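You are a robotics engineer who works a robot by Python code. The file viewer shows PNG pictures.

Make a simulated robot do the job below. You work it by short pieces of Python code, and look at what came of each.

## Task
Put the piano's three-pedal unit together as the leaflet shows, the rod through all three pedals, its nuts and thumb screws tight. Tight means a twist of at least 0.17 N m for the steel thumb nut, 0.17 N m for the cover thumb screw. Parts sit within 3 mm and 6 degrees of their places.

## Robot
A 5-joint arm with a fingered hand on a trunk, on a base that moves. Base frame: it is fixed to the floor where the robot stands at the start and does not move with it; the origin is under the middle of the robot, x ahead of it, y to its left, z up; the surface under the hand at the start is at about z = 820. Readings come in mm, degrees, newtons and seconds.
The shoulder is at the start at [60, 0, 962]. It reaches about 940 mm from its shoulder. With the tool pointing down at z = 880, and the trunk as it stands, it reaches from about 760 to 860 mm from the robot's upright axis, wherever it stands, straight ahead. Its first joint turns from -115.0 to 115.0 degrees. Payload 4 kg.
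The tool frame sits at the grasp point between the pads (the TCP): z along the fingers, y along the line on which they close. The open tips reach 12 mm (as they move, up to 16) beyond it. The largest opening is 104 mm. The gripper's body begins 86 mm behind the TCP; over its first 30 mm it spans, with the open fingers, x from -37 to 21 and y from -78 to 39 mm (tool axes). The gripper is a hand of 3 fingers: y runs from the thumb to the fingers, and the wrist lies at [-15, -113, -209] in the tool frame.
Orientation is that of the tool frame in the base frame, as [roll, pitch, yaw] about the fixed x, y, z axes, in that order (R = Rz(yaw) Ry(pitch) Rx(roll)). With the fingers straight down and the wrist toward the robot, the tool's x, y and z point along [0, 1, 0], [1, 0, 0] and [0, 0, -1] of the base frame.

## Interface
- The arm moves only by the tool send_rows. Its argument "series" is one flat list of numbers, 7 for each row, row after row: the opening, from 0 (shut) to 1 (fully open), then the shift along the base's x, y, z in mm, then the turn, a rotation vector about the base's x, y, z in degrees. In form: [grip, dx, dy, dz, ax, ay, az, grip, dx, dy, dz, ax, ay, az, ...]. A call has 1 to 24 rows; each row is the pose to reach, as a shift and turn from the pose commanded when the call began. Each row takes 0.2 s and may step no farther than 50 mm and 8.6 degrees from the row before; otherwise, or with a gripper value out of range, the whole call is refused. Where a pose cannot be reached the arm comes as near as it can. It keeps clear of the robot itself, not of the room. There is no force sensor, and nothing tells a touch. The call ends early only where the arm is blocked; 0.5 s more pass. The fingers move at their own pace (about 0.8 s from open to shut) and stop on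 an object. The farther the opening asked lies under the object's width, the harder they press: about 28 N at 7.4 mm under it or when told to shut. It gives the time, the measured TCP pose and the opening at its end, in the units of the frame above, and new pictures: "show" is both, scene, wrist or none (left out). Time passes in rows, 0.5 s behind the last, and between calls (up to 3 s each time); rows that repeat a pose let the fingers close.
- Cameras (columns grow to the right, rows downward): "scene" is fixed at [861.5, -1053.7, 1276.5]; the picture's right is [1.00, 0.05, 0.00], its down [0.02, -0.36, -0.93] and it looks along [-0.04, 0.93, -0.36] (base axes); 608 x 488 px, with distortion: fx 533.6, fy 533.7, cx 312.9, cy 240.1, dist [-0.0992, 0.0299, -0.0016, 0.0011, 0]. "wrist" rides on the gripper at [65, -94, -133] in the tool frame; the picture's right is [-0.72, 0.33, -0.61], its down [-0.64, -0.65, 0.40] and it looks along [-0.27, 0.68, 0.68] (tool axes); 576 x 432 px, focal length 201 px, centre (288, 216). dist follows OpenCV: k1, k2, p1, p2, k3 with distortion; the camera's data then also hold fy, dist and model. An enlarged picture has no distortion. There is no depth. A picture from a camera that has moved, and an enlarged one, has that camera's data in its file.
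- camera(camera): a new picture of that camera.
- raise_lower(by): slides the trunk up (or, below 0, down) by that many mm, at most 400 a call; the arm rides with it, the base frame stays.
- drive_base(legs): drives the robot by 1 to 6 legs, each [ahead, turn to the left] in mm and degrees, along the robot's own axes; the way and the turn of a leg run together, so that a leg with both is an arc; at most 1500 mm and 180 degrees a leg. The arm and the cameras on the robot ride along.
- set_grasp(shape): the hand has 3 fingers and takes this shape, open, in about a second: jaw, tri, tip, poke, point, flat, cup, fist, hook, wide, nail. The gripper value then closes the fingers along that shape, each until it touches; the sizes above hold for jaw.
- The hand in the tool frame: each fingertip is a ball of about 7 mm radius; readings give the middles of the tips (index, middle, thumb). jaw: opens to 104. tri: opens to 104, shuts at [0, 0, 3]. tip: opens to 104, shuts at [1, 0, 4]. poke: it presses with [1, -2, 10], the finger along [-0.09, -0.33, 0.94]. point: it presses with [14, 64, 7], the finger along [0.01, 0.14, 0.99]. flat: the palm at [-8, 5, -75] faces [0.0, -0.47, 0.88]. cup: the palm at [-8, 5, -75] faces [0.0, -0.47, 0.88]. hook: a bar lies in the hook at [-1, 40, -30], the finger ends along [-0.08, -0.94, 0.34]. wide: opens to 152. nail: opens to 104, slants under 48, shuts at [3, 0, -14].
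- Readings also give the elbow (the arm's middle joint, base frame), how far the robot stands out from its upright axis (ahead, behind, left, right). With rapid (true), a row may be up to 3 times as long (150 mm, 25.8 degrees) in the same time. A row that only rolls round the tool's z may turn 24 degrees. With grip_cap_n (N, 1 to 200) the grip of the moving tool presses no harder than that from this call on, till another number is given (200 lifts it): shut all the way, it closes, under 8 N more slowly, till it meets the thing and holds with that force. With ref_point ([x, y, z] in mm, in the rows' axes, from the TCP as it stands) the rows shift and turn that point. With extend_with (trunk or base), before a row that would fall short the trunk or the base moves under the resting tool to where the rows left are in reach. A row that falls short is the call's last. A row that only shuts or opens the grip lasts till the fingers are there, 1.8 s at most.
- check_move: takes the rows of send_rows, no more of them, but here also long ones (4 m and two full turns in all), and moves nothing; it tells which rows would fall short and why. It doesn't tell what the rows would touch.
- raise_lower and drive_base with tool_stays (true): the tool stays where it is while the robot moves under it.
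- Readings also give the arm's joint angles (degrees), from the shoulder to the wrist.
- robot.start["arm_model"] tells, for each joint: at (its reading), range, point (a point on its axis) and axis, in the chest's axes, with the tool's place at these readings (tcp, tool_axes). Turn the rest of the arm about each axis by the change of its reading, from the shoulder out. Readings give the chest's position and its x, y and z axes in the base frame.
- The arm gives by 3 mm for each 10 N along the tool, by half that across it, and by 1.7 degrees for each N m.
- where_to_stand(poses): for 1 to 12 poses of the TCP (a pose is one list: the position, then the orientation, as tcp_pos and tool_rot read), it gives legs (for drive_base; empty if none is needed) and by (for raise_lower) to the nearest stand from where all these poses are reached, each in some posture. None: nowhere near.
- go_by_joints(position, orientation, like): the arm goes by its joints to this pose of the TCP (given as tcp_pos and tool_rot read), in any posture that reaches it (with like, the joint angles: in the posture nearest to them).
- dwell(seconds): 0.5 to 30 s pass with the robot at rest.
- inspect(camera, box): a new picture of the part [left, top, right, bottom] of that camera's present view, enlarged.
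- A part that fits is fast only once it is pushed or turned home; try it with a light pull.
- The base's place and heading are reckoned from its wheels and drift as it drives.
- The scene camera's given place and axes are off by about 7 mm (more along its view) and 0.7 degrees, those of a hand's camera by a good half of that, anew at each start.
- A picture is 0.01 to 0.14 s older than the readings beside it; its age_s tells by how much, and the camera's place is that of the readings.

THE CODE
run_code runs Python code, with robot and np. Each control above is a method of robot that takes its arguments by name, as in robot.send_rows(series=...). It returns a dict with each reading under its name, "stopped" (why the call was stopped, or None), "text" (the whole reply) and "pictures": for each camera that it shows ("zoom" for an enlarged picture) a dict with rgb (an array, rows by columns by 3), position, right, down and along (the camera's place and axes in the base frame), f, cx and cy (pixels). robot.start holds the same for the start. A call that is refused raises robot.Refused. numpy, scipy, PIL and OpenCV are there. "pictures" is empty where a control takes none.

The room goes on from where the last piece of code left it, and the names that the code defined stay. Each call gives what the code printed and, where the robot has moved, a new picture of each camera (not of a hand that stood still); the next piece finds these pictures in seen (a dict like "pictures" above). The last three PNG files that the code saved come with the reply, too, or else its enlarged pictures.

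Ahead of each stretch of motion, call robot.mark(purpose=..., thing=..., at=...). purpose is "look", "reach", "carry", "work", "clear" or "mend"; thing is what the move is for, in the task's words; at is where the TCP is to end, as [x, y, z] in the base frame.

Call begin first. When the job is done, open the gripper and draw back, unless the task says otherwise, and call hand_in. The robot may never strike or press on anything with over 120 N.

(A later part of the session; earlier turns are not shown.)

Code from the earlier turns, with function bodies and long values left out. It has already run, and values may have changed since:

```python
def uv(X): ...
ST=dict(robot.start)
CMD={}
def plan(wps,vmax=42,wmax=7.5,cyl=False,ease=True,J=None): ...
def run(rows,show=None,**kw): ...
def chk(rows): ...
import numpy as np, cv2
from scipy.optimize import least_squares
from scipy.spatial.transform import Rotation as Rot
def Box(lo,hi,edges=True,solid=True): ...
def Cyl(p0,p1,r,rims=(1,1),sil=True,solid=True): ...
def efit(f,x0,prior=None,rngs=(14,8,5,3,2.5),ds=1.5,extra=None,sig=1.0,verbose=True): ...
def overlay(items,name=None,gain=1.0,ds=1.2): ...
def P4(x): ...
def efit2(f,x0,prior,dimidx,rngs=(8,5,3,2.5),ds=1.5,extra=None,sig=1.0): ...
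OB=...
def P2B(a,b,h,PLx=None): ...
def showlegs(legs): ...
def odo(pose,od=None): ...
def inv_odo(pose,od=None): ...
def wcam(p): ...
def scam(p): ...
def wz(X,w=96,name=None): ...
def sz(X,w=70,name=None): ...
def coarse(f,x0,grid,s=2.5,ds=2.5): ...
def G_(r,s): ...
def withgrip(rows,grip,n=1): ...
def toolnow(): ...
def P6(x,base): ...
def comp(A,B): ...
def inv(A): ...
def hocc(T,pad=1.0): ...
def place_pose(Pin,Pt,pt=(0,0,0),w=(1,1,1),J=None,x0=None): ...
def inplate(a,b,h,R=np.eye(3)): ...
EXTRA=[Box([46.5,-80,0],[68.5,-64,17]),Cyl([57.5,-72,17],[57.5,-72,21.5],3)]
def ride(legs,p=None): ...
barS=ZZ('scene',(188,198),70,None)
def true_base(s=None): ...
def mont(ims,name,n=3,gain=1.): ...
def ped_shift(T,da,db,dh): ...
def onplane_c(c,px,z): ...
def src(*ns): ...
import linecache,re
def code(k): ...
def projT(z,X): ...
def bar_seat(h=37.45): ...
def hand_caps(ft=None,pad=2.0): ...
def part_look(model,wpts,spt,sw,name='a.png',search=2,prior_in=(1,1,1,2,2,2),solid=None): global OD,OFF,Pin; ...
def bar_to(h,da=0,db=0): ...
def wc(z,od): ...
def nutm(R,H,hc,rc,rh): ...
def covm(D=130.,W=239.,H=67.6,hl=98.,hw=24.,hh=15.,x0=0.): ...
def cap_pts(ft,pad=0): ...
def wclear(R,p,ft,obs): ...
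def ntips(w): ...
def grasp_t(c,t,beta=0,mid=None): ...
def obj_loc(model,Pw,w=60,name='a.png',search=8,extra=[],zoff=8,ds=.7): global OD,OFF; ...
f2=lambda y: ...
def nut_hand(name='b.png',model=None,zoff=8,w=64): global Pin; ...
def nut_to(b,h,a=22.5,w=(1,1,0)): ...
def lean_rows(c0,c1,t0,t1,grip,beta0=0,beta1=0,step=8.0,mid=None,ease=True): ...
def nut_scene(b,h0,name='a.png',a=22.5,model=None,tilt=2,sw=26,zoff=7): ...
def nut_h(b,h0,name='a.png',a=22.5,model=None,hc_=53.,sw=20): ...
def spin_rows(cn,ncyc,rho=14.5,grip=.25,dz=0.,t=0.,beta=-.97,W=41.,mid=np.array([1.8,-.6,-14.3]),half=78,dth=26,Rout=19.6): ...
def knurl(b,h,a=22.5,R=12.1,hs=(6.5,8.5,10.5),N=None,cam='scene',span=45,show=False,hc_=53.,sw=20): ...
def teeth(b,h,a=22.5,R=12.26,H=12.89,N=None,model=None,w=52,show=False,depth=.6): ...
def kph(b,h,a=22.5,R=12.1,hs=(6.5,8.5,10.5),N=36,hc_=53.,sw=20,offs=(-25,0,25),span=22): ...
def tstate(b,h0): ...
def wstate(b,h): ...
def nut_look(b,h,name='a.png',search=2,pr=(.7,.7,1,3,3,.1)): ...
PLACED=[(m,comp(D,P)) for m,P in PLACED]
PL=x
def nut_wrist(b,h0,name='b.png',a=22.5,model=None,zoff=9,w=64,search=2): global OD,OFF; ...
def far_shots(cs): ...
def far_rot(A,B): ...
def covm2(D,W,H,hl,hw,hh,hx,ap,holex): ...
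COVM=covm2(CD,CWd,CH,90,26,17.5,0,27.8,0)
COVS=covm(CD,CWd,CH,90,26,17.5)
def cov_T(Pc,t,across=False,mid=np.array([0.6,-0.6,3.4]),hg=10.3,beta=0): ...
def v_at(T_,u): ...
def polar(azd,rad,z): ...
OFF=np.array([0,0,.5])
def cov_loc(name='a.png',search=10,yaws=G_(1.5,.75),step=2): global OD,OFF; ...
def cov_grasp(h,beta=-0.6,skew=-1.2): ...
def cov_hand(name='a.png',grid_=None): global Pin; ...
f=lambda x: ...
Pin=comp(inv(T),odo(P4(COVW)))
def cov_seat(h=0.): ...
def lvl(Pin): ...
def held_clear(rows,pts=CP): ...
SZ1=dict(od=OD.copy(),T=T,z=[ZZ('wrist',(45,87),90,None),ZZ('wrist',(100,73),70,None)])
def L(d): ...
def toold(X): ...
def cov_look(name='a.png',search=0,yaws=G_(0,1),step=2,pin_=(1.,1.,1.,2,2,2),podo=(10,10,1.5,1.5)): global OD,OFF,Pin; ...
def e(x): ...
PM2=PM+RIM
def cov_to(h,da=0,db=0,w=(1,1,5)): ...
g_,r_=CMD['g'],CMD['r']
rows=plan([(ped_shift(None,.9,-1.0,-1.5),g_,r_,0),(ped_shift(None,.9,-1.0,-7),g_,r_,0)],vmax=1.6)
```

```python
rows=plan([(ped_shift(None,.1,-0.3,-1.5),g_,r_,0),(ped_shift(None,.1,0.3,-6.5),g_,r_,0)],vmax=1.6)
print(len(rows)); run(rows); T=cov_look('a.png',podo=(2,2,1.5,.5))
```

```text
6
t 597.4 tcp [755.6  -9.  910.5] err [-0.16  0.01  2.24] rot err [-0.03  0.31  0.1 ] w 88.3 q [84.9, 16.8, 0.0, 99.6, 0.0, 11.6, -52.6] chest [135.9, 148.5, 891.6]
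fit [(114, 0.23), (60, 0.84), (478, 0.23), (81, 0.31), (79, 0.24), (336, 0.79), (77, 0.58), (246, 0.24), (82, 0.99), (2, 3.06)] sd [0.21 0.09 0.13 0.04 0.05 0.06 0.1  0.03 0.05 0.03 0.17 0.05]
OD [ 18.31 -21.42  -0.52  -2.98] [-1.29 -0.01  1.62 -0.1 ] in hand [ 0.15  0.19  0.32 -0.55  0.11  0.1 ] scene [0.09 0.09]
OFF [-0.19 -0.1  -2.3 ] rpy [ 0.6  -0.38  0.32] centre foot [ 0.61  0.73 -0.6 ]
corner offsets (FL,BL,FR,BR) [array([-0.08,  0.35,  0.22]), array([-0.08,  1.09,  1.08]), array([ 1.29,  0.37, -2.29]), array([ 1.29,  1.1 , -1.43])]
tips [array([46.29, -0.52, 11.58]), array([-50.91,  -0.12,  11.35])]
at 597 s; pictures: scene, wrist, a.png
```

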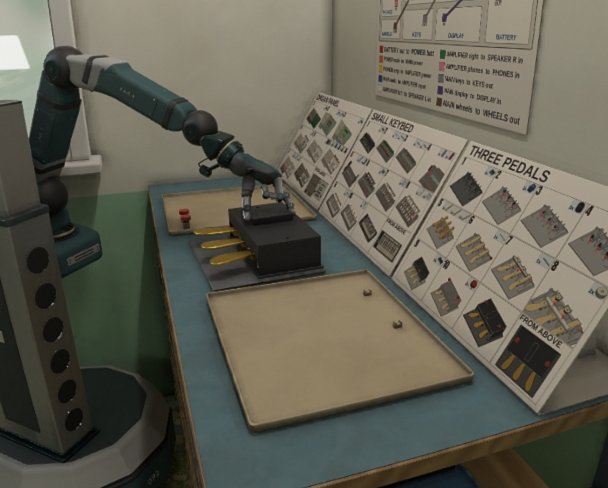

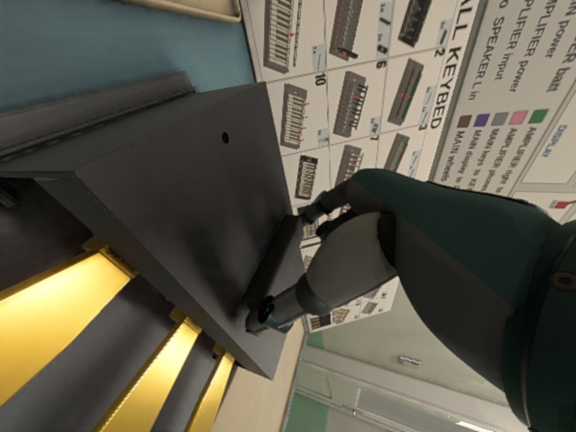

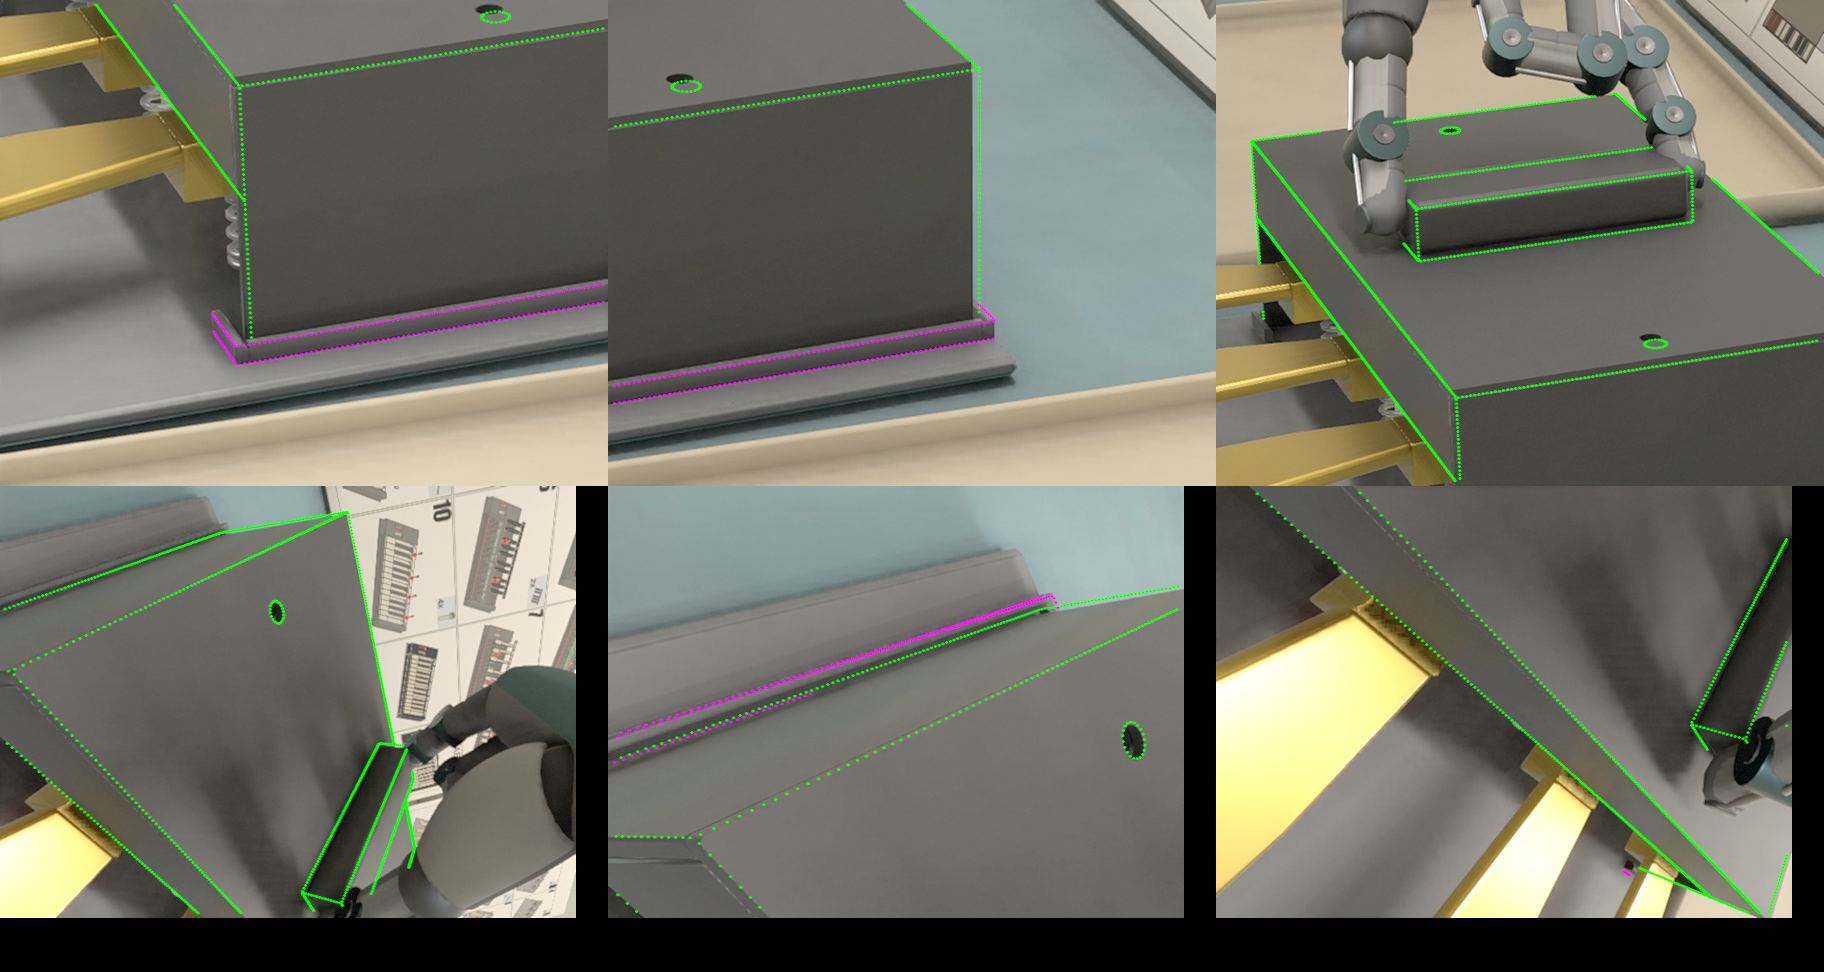

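```python
def cov_seat(name='a.png',hand=True):
    zsn=[sz(P2B(0,-110,20),70),sz(P2B(100,-110,20),70),sz(P2B(47,20,55),90)]; cs=[scam(z) for z in zsn]
    C0=comp(P4(PL),(np.eye(3),np.array([47.55,0,0.]))); I3=(np.eye(3),np.zeros(3)); T=toolnow()
    def f(x):
        ds_=cs[0]['R'][:,0]*x[6]+cs[0]['R'][:,1]*x[7]; sh=lambda P:(P[0],P[1]+ds_); Hs=sh(comp(C0,P6(x[:6],I3))); hc=[(hand_caps(None,2),sh(inv_odo(T)))] if hand else []
        return [(c,COVM,Hs,hc+[(PM2,P4(PL))]+PLACED) for c in cs]+[(c,PM2,sh(P4(PL)),hc+[(COVM,Hs)]+PLACED) for c in cs[:2]]
    x=efit(f,np.zeros(8),prior=np.r_[1,.5,2,1,1,1,.5,.5],rngs=(8,5,3),ds=2.5); print(x)
    Hp=P6(x[:6],I3); print('corner offsets (FL,BL,FR,BR)',[Hp[0]@np.array([i*65.2,j*120,0])+Hp[1]-[i*65.2,j*120,0] for j in (1,-1) for i in (-1,1)])
    mont(overlay(f(x)),name,n=3,gain=1.15); return x
x=cov_seat()
```

```text
fit [(146, 0.3), (94, 0.41), (514, 0.39), (81, 0.35), (79, 0.21)] sd [0.23 0.42 0.17 0.03 0.05 0.03 0.17 0.05]
[ 0.04  0.94  0.09  0.05 -0.25 -0.04 -0.01  0.1 ]
corner offsets (FL,BL,FR,BR) [array([ 0.12,  0.99, -0.09]), array([0.12, 0.9 , 0.47]), array([-0.03,  0.99, -0.3 ]), array([-0.03,  0.9 ,  0.26])]
at 597 s; pictures: a.png
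```

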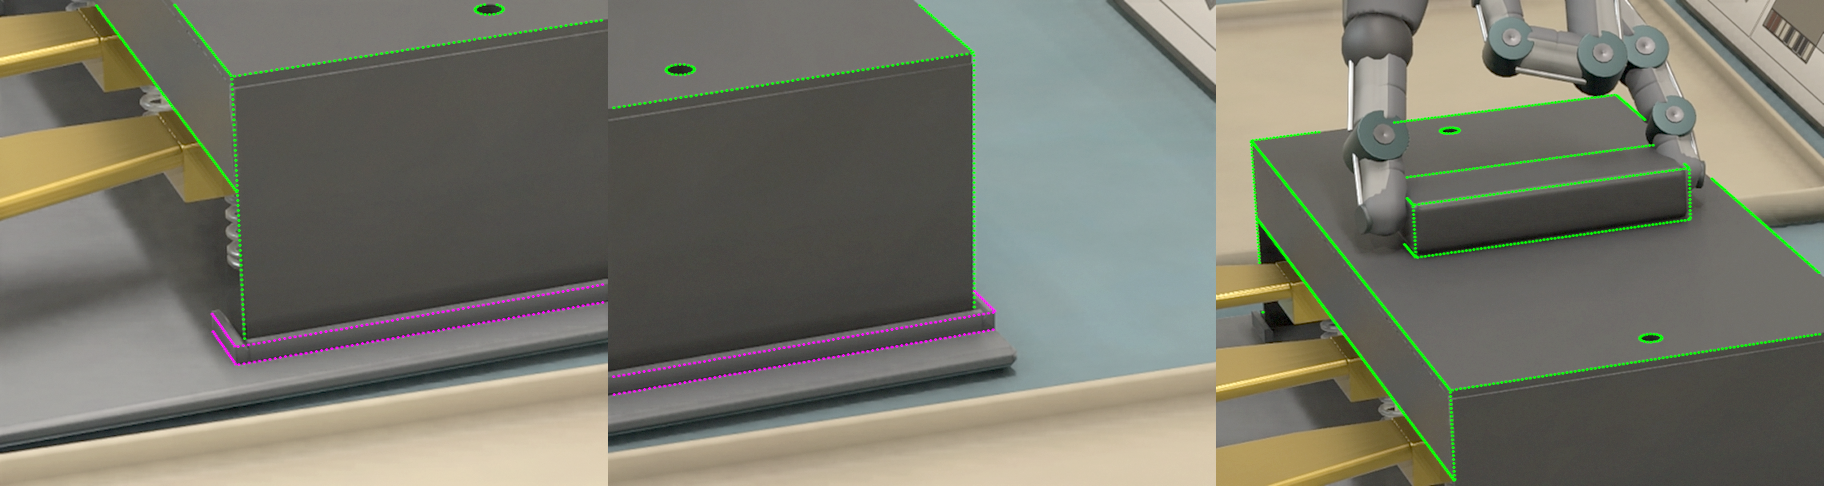

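```python
z1=robot.inspect(camera='scene',box=[160,195,220,243])['pictures']['zoom']
z2=robot.inspect(camera='scene',box=[420,262,500,326])['pictures']['zoom']
z3=robot.inspect(camera='scene',box=[470,300,600,404])['pictures']['zoom']
print(type(SZ1),len(SZ1),type(barS))
ims=[z1['rgb'],z2['rgb'],z3['rgb']]
try:
    ims.append(SZ1[0]['rgb'])
except Exception as e: print(e)
print([type(b) for b in barS] if not isinstance(barS,dict) else barS.keys())
mont(ims,'a.png',n=2,gain=1.2)
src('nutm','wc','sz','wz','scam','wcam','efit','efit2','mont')
```

```text
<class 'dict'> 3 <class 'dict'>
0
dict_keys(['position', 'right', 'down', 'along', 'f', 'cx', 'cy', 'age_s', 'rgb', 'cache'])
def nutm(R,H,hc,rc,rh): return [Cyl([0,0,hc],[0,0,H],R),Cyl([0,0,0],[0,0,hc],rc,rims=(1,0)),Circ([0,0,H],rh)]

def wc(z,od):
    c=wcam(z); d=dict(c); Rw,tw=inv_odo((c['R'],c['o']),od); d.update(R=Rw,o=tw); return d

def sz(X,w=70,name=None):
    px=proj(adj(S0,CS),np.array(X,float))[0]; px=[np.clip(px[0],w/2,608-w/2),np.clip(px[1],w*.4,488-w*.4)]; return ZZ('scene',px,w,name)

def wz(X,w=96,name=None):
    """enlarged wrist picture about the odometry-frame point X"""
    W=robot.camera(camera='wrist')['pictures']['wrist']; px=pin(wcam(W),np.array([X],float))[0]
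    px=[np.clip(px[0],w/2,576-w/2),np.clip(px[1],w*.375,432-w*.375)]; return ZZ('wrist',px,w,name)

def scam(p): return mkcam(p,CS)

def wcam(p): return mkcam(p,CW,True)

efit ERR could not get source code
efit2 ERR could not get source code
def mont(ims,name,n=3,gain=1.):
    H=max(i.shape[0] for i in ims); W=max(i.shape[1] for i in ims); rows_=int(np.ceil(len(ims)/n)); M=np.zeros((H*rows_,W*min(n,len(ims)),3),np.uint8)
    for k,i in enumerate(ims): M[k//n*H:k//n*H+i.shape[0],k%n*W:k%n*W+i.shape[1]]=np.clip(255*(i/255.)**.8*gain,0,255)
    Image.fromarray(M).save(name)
at 597 s; pictures: a.png
```

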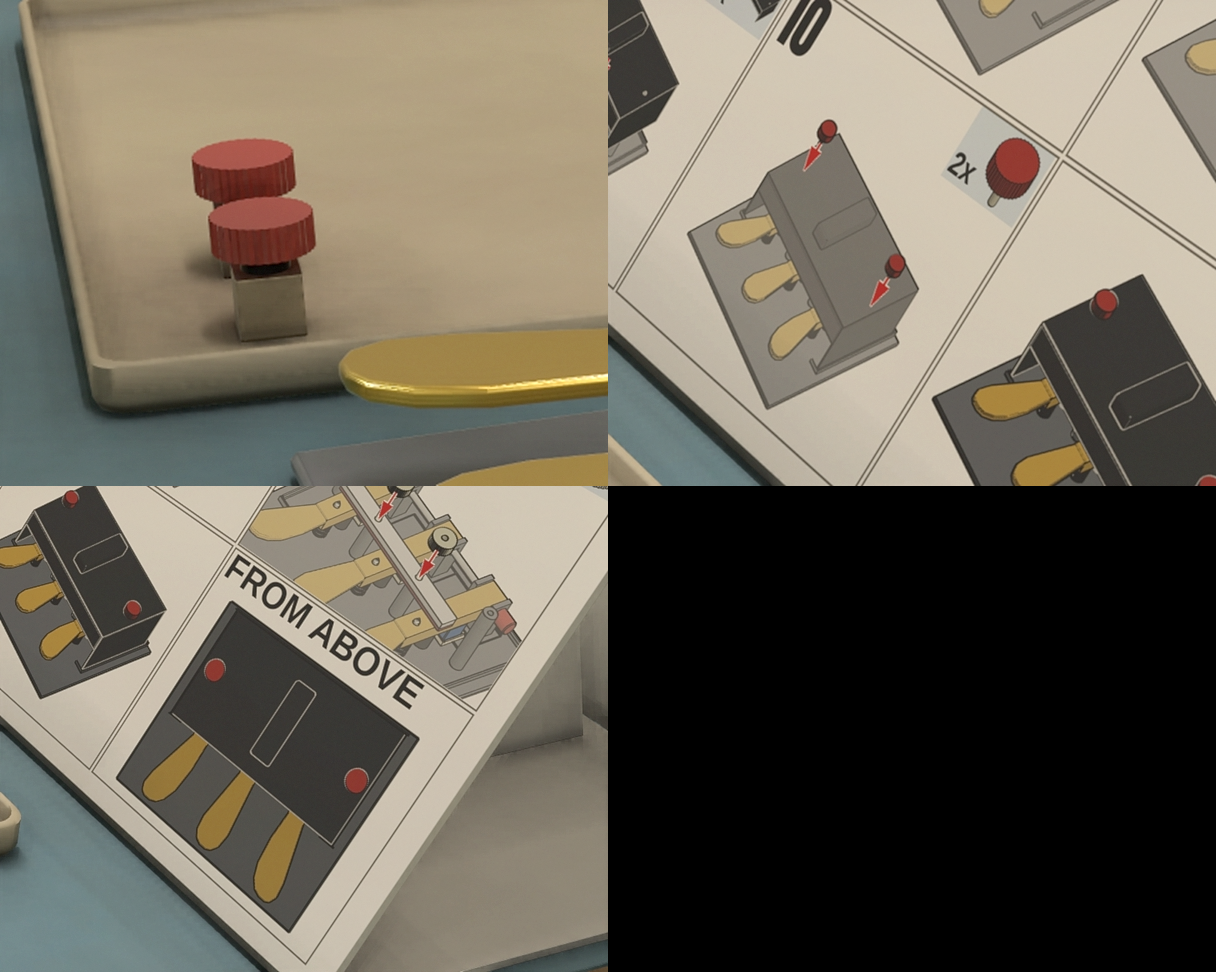

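```python
print({k:type(v) for k,v in SZ1.items()})
z1=robot.inspect(camera='scene',box=[172,205,200,231])['pictures']['zoom']
ims=[z1['rgb']]
for k,v in SZ1.items():
    if isinstance(v,dict) and 'rgb' in v: ims.append(v['rgb'])
    elif isinstance(v,(list,tuple)):
        for q in v:
            if isinstance(q,dict) and 'rgb' in q: ims.append(q['rgb'])
    else: print(k,v)
ims.append(barS['rgb'])
mont(ims,'a.png',n=2,gain=1.2)
import re
L=open('vis.py').read(); print(len(L)); print(re.findall(r'^def (\w+\(.*?\)):',L,flags=re.M)); print(re.findall(r'^class (\w+)',L,flags=re.M))
```

```text
{'od': <class 'numpy.ndarray'>, 'T': <class 'tuple'>, 'z': <class 'list'>}
od [ 11.35 -13.07  -1.02  -2.58]
9753
['Box(lo,hi,edges=True,solid=True)', 'Cyl(p0,p1,r,rims=(1,1),sil=True,solid=True)', 'Circ(c,r,n=(0,0,1))', 'Line(a,b)', 'Cap(a,b,r)', '_basis(n)', '_seg(a,b,ds)', '_circ(c,r,n,ds)', 'samples(prims,o,ds=1.5,counts=None)', 'blocked(prims,o,P,eps=0.25)', 'pin(c,X)', 'visible(obj,pose,c,others,ds=1.5)', 'match(c,Pw,Tw,rng,thr=2.0)', 'efit(f,x0,prior=None,rngs=(14,8,5,3,2.5),ds=1.5,extra=None,sig=1.0,verbose=True)', 'overlay(items,name=None,gain=1.0,ds=1.2)', 'efit2(f,x0,prior,dimidx,rngs=(8,5,3,2.5),ds=1.5,extra=None,sig=1.0)', 'gscore_img(c,s)', 'coarse(f,x0,grid,s=2.5,ds=2.5)']
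[]
at 597 s; pictures: a.png
```

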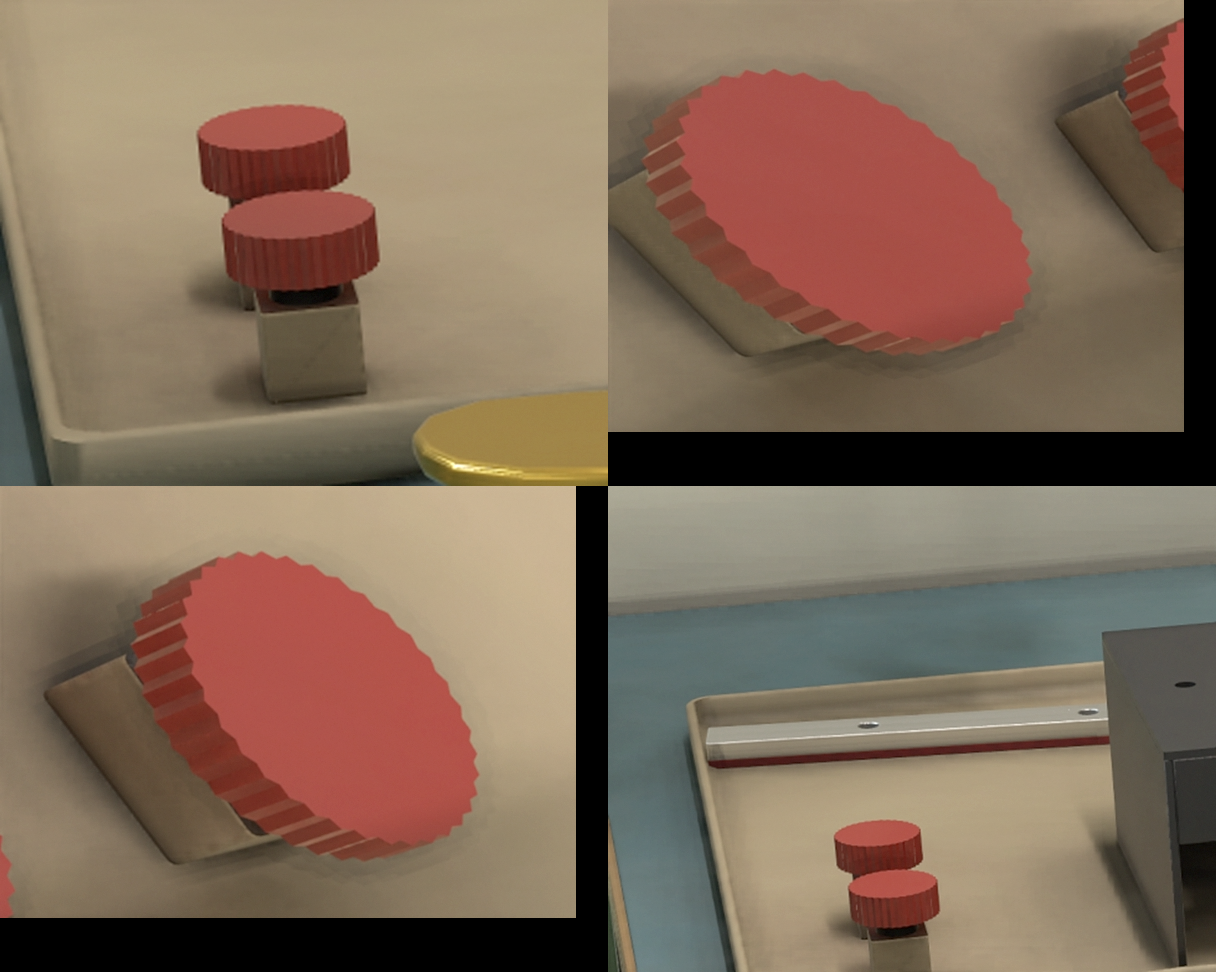

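```python
cw_=[wc(z,SZ1['od']) for z in SZ1['z']]; cs_=scam(z1)
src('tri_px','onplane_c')
def ray(c,px): d=c['R']@np.array([(px[0]-c['cx'])/c['f'],(px[1]-c['cy'])/c['f'],1]); return c['o'],d/np.linalg.norm(d)
def tri2(L):
    A=np.zeros((3,3)); b=np.zeros(3)
    for c,px in L:
        o,d=ray(c,px); M=np.eye(3)-np.outer(d,d); A+=M; b+=M@o
    X=np.linalg.solve(A,b); return X,[np.linalg.norm(np.cross(X-ray(c,px)[0],ray(c,px)[1])) for c,px in L]
for k in (0,1):
    pw=[(245,205),(328,210)][k]
    for ps in [(272,127),(299,214)]:
        X,e=tri2([(cw_[k],pw),(cs_,ps)]); print(k,ps,X,uv(X),np.round(e,2))
```

```text
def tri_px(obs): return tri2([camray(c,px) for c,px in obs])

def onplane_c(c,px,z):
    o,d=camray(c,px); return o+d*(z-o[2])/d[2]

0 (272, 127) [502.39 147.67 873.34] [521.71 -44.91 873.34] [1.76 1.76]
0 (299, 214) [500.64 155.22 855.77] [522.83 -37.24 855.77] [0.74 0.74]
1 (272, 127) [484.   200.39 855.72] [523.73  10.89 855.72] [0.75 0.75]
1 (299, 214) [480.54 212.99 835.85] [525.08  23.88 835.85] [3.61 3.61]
at 597 s; pictures: none, as the robot has not moved
```

```python
def tri2(rays):
    A=np.zeros((3,3)); b=np.zeros(3)
    for o,d in rays:
        d=d/np.linalg.norm(d); M=np.eye(3)-np.outer(d,d); A+=M; b+=M@o
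    X=np.linalg.solve(A,b); return X,[float(np.linalg.norm(np.cross(X-o,d/np.linalg.norm(d)))) for o,d in rays]
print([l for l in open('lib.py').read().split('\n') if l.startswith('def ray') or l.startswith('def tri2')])
def scrm(R,H,rc,hc): return [Cyl([0,0,hc],[0,0,hc+H],R),Cyl([0,0,0],[0,0,hc],rc,rims=(1,0))]
def holdm(w,h): return [Box([-w,-w,-h],[w,w,0])]
Rz_=lambda a:Rot.from_euler('z',a,degrees=True).as_matrix()
_c={}
def f(x,build=True):
    if build: _c['m']=scrm(*x[8:12]); _c['h']=holdm(*x[12:14])
    m,h=_c['m'],_c['h']
    P=[(Rz_(x[5+k]),np.array([x[2*k],x[2*k+1],x[4]])) for k in (0,1)]
    ds_=cs_['R'][:,0]*x[7]+cs_['R'][:,1]*x[14]; sh=lambda P:(P[0],P[1]+ds_)
    out=[]
    for k in (0,1):
        out+=[(cw_[k],m,P[k],[(h,P[k])]),(cw_[k],h,P[k],[(m,P[k])])]
        o=[(m,sh(P[1-k])),(h,sh(P[1-k]))]
        out+=[(cs_,m,sh(P[k]),o+[(h,sh(P[k]))]),(cs_,h,sh(P[k]),o+[(m,sh(P[k]))])]
    return out
x0=np.array([500.64,155.22,484,200.39,843.5,21.3,21.3,0,12.2,9,5.5,3.2,8,18,0])
x=efit2(f,x0,np.array([3,3,3,3,2,10,10,1,2,2,2,2,2,2,1.]),[8,9,10,11,12,13],rngs=(20,14,8,5,3),ds=.5); print(x)
mont(overlay(f(x),ds=.5),'a.png')
```

```text
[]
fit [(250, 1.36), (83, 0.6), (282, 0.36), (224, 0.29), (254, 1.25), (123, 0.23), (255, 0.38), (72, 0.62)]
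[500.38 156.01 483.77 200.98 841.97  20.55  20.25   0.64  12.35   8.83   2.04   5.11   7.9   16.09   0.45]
at 597 s; pictures: a.png
```

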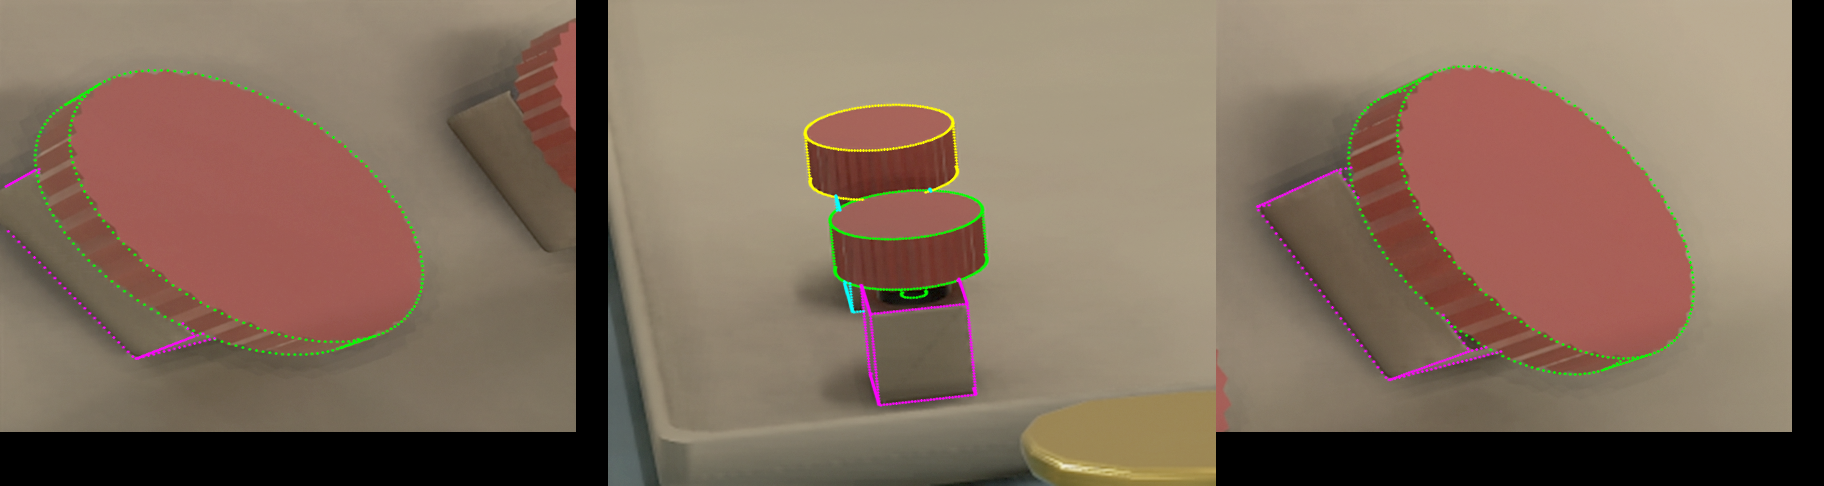

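```python
x0=x.copy(); x0[10]=5.4; x0[11]=4.6; x0[4]=842.5; x0[13]=16.6
x=efit2(f,x0,np.array([3,3,3,3,2,10,10,1,2,2,.3,2,2,2,1.]),[8,9,10,11,12,13],rngs=(6,5,3),ds=.5); print(x)
mont(overlay(f(x),ds=.5),'a.png')
SCRX=x.copy()
print(uv(np.r_[x[:2],x[4]]),uv(np.r_[x[2:4],x[4]]))
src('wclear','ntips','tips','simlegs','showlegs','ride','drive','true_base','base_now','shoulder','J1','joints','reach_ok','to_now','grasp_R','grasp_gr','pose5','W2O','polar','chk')
```

```text
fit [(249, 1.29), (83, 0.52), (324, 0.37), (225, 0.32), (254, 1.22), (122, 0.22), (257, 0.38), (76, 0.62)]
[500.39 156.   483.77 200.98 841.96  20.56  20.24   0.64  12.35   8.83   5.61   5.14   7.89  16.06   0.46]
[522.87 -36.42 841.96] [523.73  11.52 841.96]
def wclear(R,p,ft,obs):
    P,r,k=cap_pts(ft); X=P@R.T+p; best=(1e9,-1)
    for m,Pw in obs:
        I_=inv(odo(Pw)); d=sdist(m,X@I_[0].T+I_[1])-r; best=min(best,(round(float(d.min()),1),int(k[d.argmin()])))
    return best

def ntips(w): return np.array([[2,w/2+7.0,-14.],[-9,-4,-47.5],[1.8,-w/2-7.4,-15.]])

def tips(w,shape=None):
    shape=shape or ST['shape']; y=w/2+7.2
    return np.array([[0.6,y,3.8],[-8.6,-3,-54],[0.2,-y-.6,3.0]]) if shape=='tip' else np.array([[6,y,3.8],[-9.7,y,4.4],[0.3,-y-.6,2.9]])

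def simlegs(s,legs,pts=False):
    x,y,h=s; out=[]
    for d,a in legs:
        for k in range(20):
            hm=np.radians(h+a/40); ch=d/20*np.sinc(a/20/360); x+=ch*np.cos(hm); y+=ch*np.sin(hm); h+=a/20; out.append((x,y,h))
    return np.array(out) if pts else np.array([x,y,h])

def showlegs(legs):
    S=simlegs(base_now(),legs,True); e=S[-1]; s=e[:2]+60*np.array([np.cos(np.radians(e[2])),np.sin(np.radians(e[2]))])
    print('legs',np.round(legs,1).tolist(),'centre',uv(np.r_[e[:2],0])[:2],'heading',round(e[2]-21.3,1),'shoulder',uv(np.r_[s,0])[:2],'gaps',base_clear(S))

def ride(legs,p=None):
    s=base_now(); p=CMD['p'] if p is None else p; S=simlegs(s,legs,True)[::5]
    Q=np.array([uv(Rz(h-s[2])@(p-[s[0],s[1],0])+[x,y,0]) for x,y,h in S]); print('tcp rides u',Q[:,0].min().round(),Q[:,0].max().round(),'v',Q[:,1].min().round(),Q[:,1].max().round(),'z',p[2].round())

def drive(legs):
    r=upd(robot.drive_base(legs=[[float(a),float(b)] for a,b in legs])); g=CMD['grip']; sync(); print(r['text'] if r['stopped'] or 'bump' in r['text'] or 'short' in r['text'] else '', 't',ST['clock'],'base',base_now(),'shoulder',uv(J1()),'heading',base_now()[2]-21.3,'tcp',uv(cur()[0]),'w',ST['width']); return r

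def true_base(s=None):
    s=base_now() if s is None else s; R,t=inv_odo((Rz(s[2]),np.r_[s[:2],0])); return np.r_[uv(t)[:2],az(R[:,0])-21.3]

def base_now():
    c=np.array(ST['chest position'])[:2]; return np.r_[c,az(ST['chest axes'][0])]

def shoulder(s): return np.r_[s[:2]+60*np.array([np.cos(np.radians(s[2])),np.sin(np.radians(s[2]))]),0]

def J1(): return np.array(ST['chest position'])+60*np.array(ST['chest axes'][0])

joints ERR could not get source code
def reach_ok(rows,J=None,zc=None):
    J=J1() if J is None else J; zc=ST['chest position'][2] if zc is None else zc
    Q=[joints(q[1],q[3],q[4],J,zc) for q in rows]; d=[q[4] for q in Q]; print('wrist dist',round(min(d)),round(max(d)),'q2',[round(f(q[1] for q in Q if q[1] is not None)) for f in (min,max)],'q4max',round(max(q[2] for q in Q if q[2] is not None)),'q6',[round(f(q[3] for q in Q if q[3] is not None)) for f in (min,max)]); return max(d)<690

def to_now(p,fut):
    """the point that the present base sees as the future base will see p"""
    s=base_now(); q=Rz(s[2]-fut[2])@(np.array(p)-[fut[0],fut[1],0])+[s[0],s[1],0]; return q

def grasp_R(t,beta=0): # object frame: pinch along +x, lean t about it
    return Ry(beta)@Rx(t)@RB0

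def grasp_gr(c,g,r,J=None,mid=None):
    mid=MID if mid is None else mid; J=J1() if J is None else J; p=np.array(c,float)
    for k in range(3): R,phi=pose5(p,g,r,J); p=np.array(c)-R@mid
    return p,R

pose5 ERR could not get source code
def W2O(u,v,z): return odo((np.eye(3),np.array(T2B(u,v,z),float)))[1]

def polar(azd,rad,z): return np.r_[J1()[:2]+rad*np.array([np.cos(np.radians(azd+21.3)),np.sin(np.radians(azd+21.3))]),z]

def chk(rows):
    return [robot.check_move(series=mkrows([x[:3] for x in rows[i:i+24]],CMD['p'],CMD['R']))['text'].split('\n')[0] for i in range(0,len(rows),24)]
at 597 s; pictures: a.png
```

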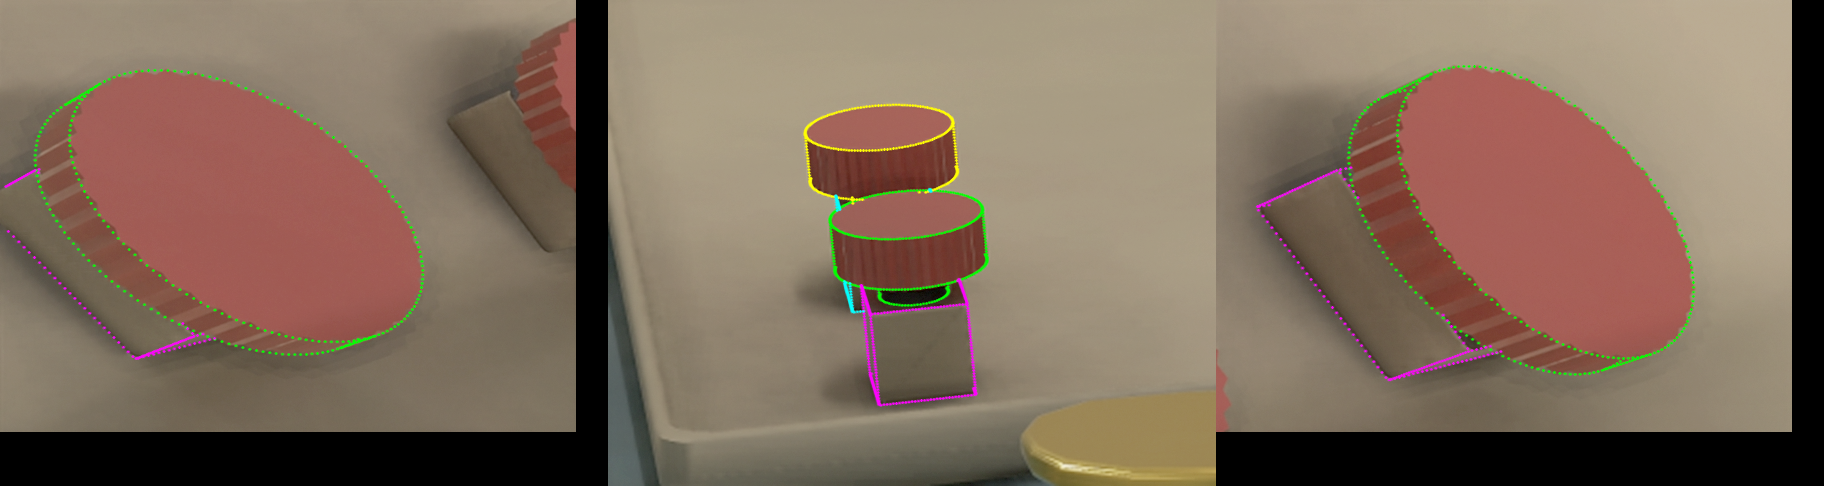

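```python
ks=sorted(int(k[4:]) for k in linecache.cache if k.startswith('code') and k[4:].isdigit()); print(ks[0],ks[-1],len(ks))
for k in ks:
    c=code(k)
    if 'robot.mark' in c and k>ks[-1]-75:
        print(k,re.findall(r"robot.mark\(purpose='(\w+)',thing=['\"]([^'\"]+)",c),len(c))
```

```text
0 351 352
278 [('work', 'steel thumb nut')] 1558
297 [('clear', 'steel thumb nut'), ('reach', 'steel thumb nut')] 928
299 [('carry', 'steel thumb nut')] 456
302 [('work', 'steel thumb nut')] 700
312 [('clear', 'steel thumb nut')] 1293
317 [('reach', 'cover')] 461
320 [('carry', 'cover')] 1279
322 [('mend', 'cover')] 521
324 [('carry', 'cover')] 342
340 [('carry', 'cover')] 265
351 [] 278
at 597 s; pictures: none, as the robot has not moved
```

```python
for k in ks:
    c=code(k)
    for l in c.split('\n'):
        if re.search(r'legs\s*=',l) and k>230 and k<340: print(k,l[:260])
print(true_base())
for legs in ([[-90,30],[-200,0]],[[-100,30],[-190,0]],[[-100,32],[-190,-4]]):
    showlegs(legs); ride(legs,CMD['p']+[0,0,55])
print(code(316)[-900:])
```

```text
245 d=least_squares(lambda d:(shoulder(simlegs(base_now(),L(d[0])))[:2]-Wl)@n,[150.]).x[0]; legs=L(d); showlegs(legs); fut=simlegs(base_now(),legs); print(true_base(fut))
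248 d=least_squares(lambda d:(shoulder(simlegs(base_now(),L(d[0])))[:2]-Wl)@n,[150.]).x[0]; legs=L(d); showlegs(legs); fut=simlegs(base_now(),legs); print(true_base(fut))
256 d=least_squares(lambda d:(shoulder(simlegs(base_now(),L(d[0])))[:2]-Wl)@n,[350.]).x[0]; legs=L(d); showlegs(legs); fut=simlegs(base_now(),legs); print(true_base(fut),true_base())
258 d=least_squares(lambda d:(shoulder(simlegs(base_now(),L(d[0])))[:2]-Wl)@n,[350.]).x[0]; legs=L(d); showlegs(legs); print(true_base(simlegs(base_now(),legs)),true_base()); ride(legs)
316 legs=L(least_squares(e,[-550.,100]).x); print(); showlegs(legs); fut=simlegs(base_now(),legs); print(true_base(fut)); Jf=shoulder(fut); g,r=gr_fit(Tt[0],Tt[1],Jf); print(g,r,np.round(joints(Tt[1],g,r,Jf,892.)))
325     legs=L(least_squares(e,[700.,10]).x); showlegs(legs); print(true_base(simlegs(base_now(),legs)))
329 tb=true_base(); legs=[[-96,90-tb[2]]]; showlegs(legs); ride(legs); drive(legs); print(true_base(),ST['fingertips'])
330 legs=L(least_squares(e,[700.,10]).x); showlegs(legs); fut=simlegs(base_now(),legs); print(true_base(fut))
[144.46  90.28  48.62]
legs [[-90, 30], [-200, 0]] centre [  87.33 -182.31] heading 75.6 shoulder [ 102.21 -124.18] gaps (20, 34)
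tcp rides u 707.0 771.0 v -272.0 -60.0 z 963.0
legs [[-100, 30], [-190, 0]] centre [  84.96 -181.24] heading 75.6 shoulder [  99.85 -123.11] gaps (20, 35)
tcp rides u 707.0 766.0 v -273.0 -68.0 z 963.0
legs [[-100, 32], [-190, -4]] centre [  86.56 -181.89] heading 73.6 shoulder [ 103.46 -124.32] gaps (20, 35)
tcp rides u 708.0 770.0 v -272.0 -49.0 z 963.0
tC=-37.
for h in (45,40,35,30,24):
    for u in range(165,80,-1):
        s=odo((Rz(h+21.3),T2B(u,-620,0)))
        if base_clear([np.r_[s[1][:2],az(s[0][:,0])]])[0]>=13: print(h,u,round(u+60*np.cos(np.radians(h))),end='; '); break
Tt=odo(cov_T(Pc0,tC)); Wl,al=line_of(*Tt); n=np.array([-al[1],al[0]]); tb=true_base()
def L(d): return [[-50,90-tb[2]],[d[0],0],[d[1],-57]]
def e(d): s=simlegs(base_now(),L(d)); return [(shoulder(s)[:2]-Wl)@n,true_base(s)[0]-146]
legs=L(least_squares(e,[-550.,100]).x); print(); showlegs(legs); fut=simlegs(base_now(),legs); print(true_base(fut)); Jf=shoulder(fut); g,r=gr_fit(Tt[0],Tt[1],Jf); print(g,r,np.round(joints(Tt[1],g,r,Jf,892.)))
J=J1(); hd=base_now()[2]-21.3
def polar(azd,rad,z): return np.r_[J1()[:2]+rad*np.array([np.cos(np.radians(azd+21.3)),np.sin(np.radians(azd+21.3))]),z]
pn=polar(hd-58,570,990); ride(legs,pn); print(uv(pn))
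at 597 s; pictures: none, as the robot has not moved
```

```python
OD=np.array([19.0,-21.5,-1.2,-2.79])
g_,r_=CMD['g'],CMD['r']; p0=CMD['p'].copy()
robot.mark(purpose='clear',thing='cover',at=[float(v) for v in p0+[0,0,58]])
rows=plan([(p0+[0,0,3.0],g_,r_,0)],vmax=5,ease=False); rows=withgrip(rows,1.0,2); run(rows,grip_cap_n=6); print(ST['fingertips'],ST['width'])
rows=plan([(p0+[0,0,58],g_,r_,1.0)],vmax=22); print(len(rows),chk(rows)); run(rows)
x=cov_seat()
```

```text
t 602.9 tcp [754.9 -10.2 910.3] err [-0.86 -1.19 -0.96] rot err [ 0.07  0.35 -0.26] w 91.8 q [84.9, 16.8, 0.0, 99.5, 0.0, 11.6, -52.5] chest [136.0, 148.1, 891.6]
[[-0.2, 57.9, 2.3], [-9.0, -4.0, -46.3], [0.2, -59.5, 2.2]] 91.8
4 ['every row is in reach']
t 604.3 tcp [755.2 -10.6 965.4] err [-0.56 -1.59 -0.86] rot err [ 0.07  0.35 -0.3 ] w 91.8 q [84.9, 14.0, 0.0, 94.0, 0.0, 19.8, -52.5] chest [136.0, 148.1, 891.6]
fit [(148, 0.29), (94, 0.44), (575, 0.38), (80, 0.36), (80, 0.22)] sd [0.23 0.42 0.17 0.03 0.05 0.03 0.17 0.05]
[-0.2   1.03 -0.41  0.05  0.16 -0.03  0.01  0.09]
corner offsets (FL,BL,FR,BR) [array([-0.13,  1.06, -0.12]), array([-0.14,  0.99, -0.49]), array([-0.26,  1.06, -0.32]), array([-0.26,  0.99, -0.69])]
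at 605 s; pictures: scene, wrist, a.png
```

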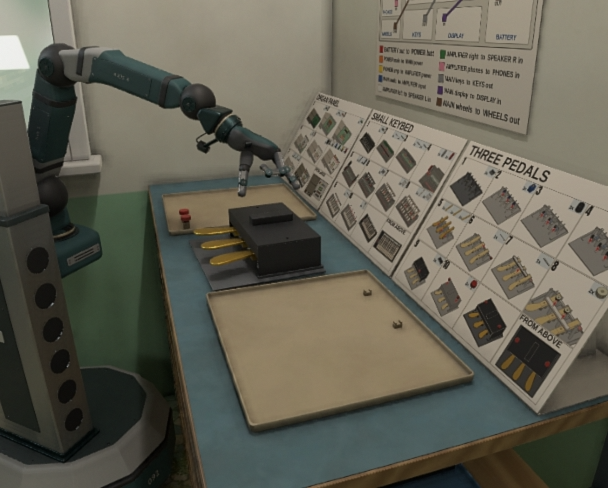

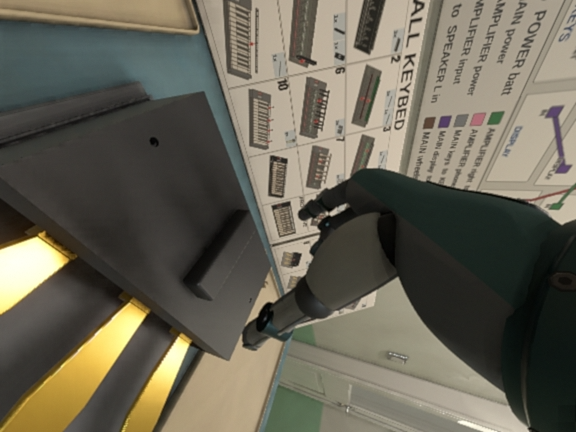

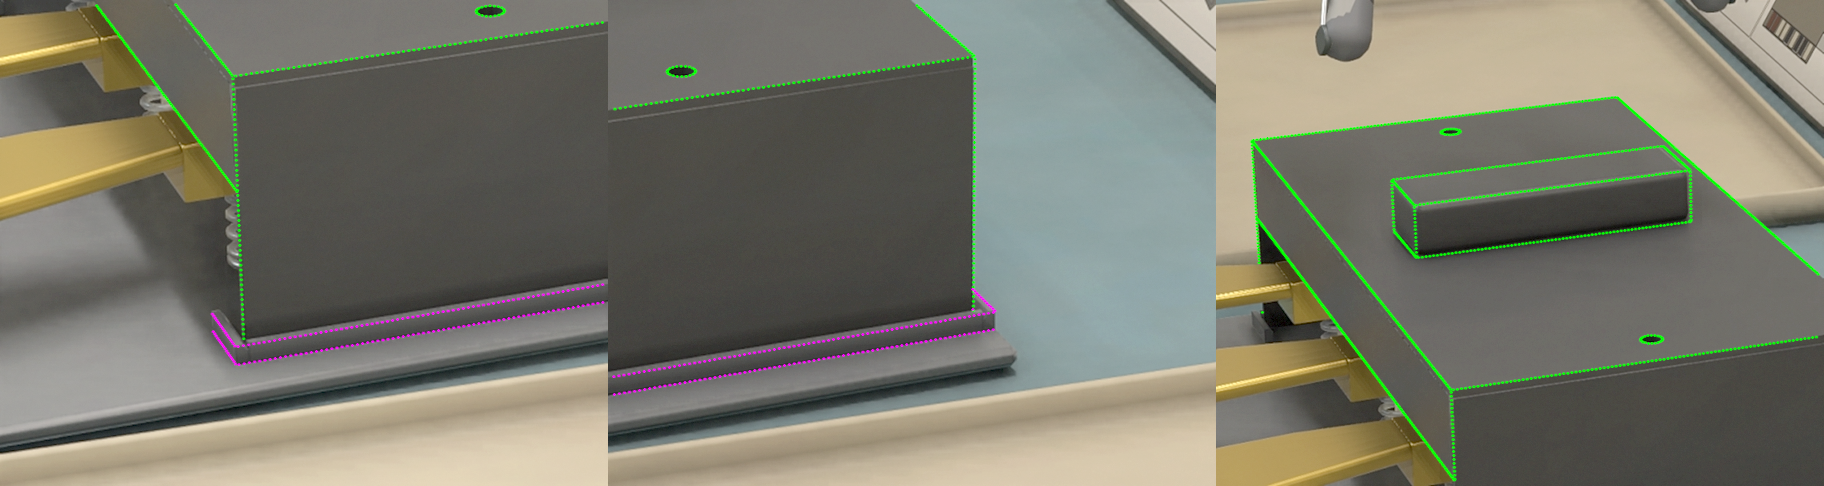

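```python
COVP=comp(P4(PL),P6(np.r_[47.55-.2,.7,-.3,0,0,0],(np.eye(3),np.zeros(3))))
OBP=[(OB+EXTRA,P4(PL)),(COVS,COVP)]
def cov_loc(name='a.png',search=0,yaws=G_(0,1),step=2,views=None,oth=[]):
    """OD from the seated cover and plate (wrist camera)"""
    global OD,OFF
    T=toolnow(); views=views or [((47,0,60),330),((10,110,30),200)]
    zs=[wz(inplate(*q)[1],w) for q,w in views]; cw=[wcam(z) for z in zs]; ho=hocc(T,1.5)
    def f(x):
        Po=odo(P4(PL),x); Co=odo(COVP,x); plo=[(pm,odo(pp,x)) for pm,pp in PLACED]
        return [(c,COVM,Co,[ho,(PM2,Po)]+oth) for c in cw]+[(c,PM2,Po,[ho,(COVM,Co)]+plo+oth) for c in cw]
    x=OD.copy()
    if search: x=coarse(lambda x:f(x)[:1],x,{0:G_(search,step),1:G_(search,step),3:yaws},s=4,ds=4)
    x=efit(f,x,prior=np.array([10,10,1.5,1.5]),rngs=(12,8,5,3),ds=2.5); print('OD',x,x-OD); OD=x; OFF=CMD['p']-T[1]; print('OFF',OFF)
    mont(overlay(f(x)),name,gain=1.2); return T
T=cov_loc(search=3,step=1.5)
hz=[wz(inplate(47.5,b,67.5)[1],w) for b,w in ((104,30),(-104,30))]+[sz(P2B(47.5,b,67.5),14) for b in (104,-104)]
mont([z['rgb'] for z in hz],'b.png',n=2,gain=2.0)
print([ (q['k'],q.get('c'),q.get('r')) for q in COVM if q['k']=='circ'])
```

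```text
fit [(496, 0.25), (94, 0.91), (4, 0.46), (84, 0.88)] sd [0.13 0.05 0.13 0.03]
OD [ 18.31 -22.02  -0.28  -2.84] [-0.69 -0.52  0.92 -0.05]
OFF [ 2.16  0.33 -0.44]
[('circ', array([  0. , 104. ,  67.8]), 3.2), ('circ', array([   0. , -104. ,   67.8]), 3.2)]
at 610 s; pictures: a.png, b.png
```

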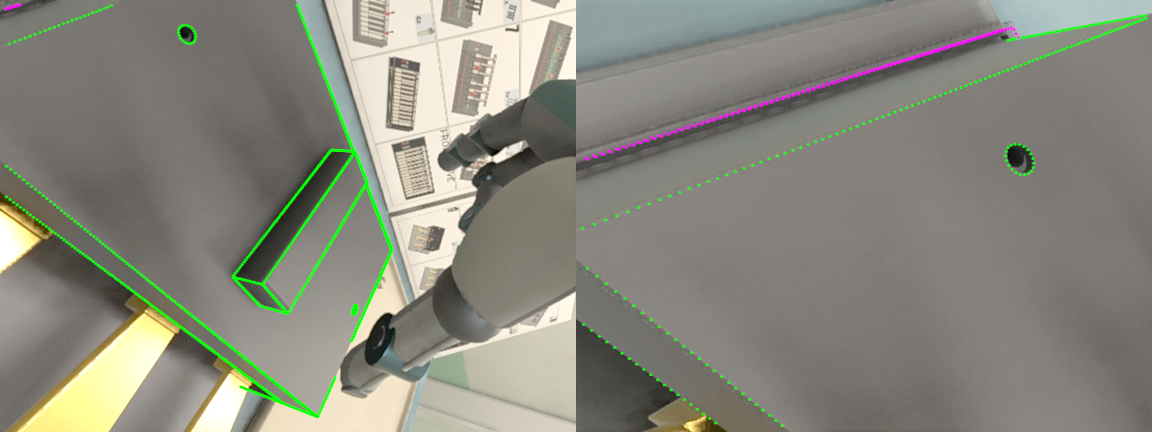

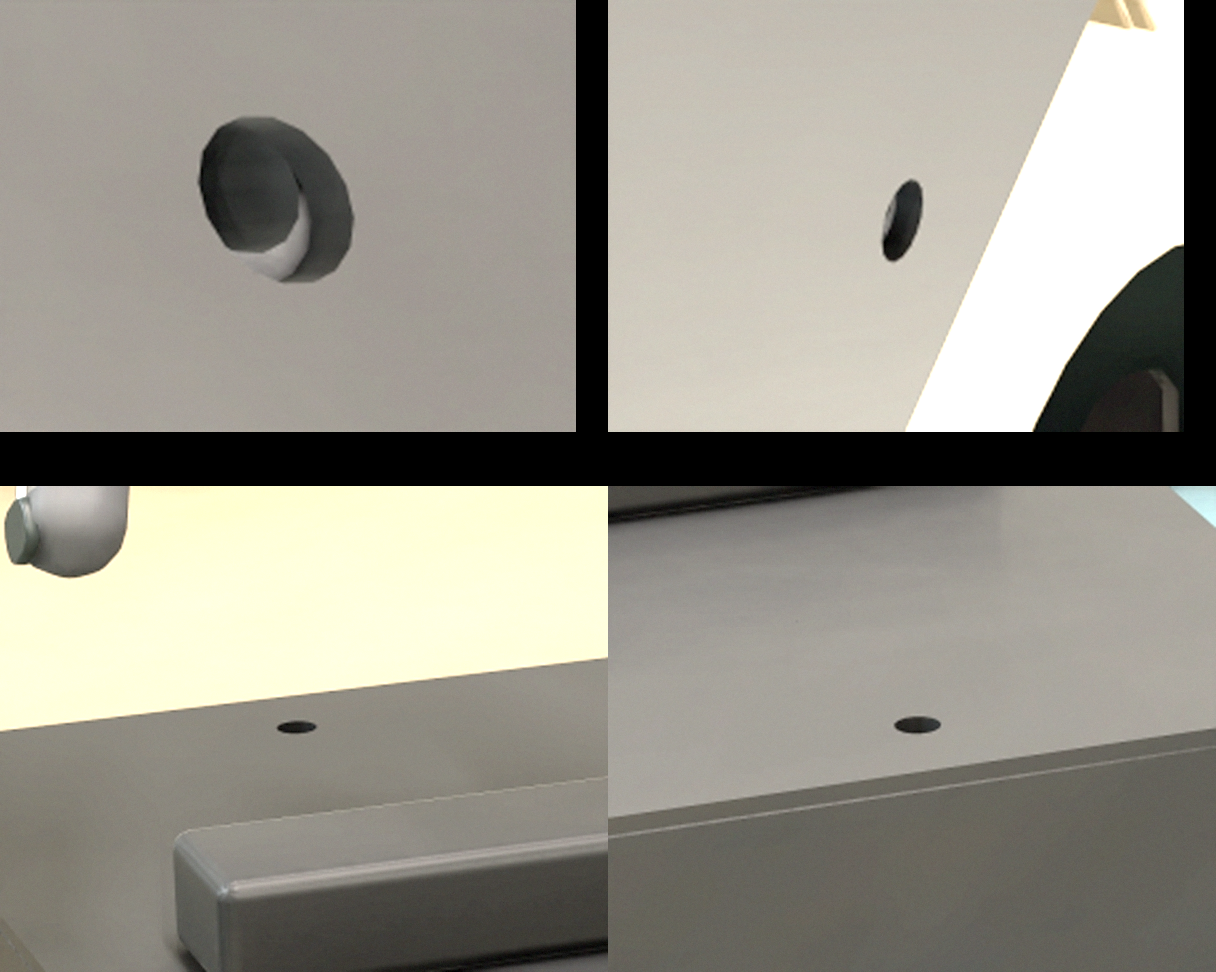

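```python
c=wcam(hz[0]); Co=odo(COVP); I_=inv(Co)
def circfit(pts,h):
    X=np.array([I_[0]@onplane_c(c,p,Co[1][2]+h)+I_[1] for p in pts])[:,:2]
    s=least_squares(lambda x:np.hypot(*(X-x[:2]).T)-x[2],np.r_[X.mean(0),3]); return s.x,np.abs(s.fun).max()
print('cover top',circfit([(234,117),(265,118),(298,137),(327,163),(346,192),(353,222),(347,253),(335,273),(313,282),(284,281),(256,267),(228,243),(208,214),(199,182),(202,153),(214,128)],67.8))
for h in (65.6,65.3,64.8):
    print(h,'cover bottom',circfit([(262,138),(283,155),(299,179),(308,208),(310,238),(303,264),(292,278)],h),'post',circfit([(297,190),(299,215),(288,240),(268,251),(245,251)],h))
```

```text
cover top (array([  0.29, 104.01,   3.13]), np.float64(0.2326238561365237))
65.6 cover bottom (array([ -0.06, 104.08,   3.34]), np.float64(0.04998959970448258)) post (array([  0.76, 104.36,   2.36]), np.float64(0.011358128671530299))
65.3 cover bottom (array([  0.16, 104.01,   3.35]), np.float64(0.050103790075430865)) post (array([  0.97, 104.29,   2.37]), np.float64(0.011384073856842924))
64.8 cover bottom (array([  0.51, 103.89,   3.36]), np.float64(0.050294107418970224)) post (array([  1.33, 104.17,   2.38]), np.float64(0.011427315804164895))
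at 610 s; pictures: none, as the robot has not moved
```

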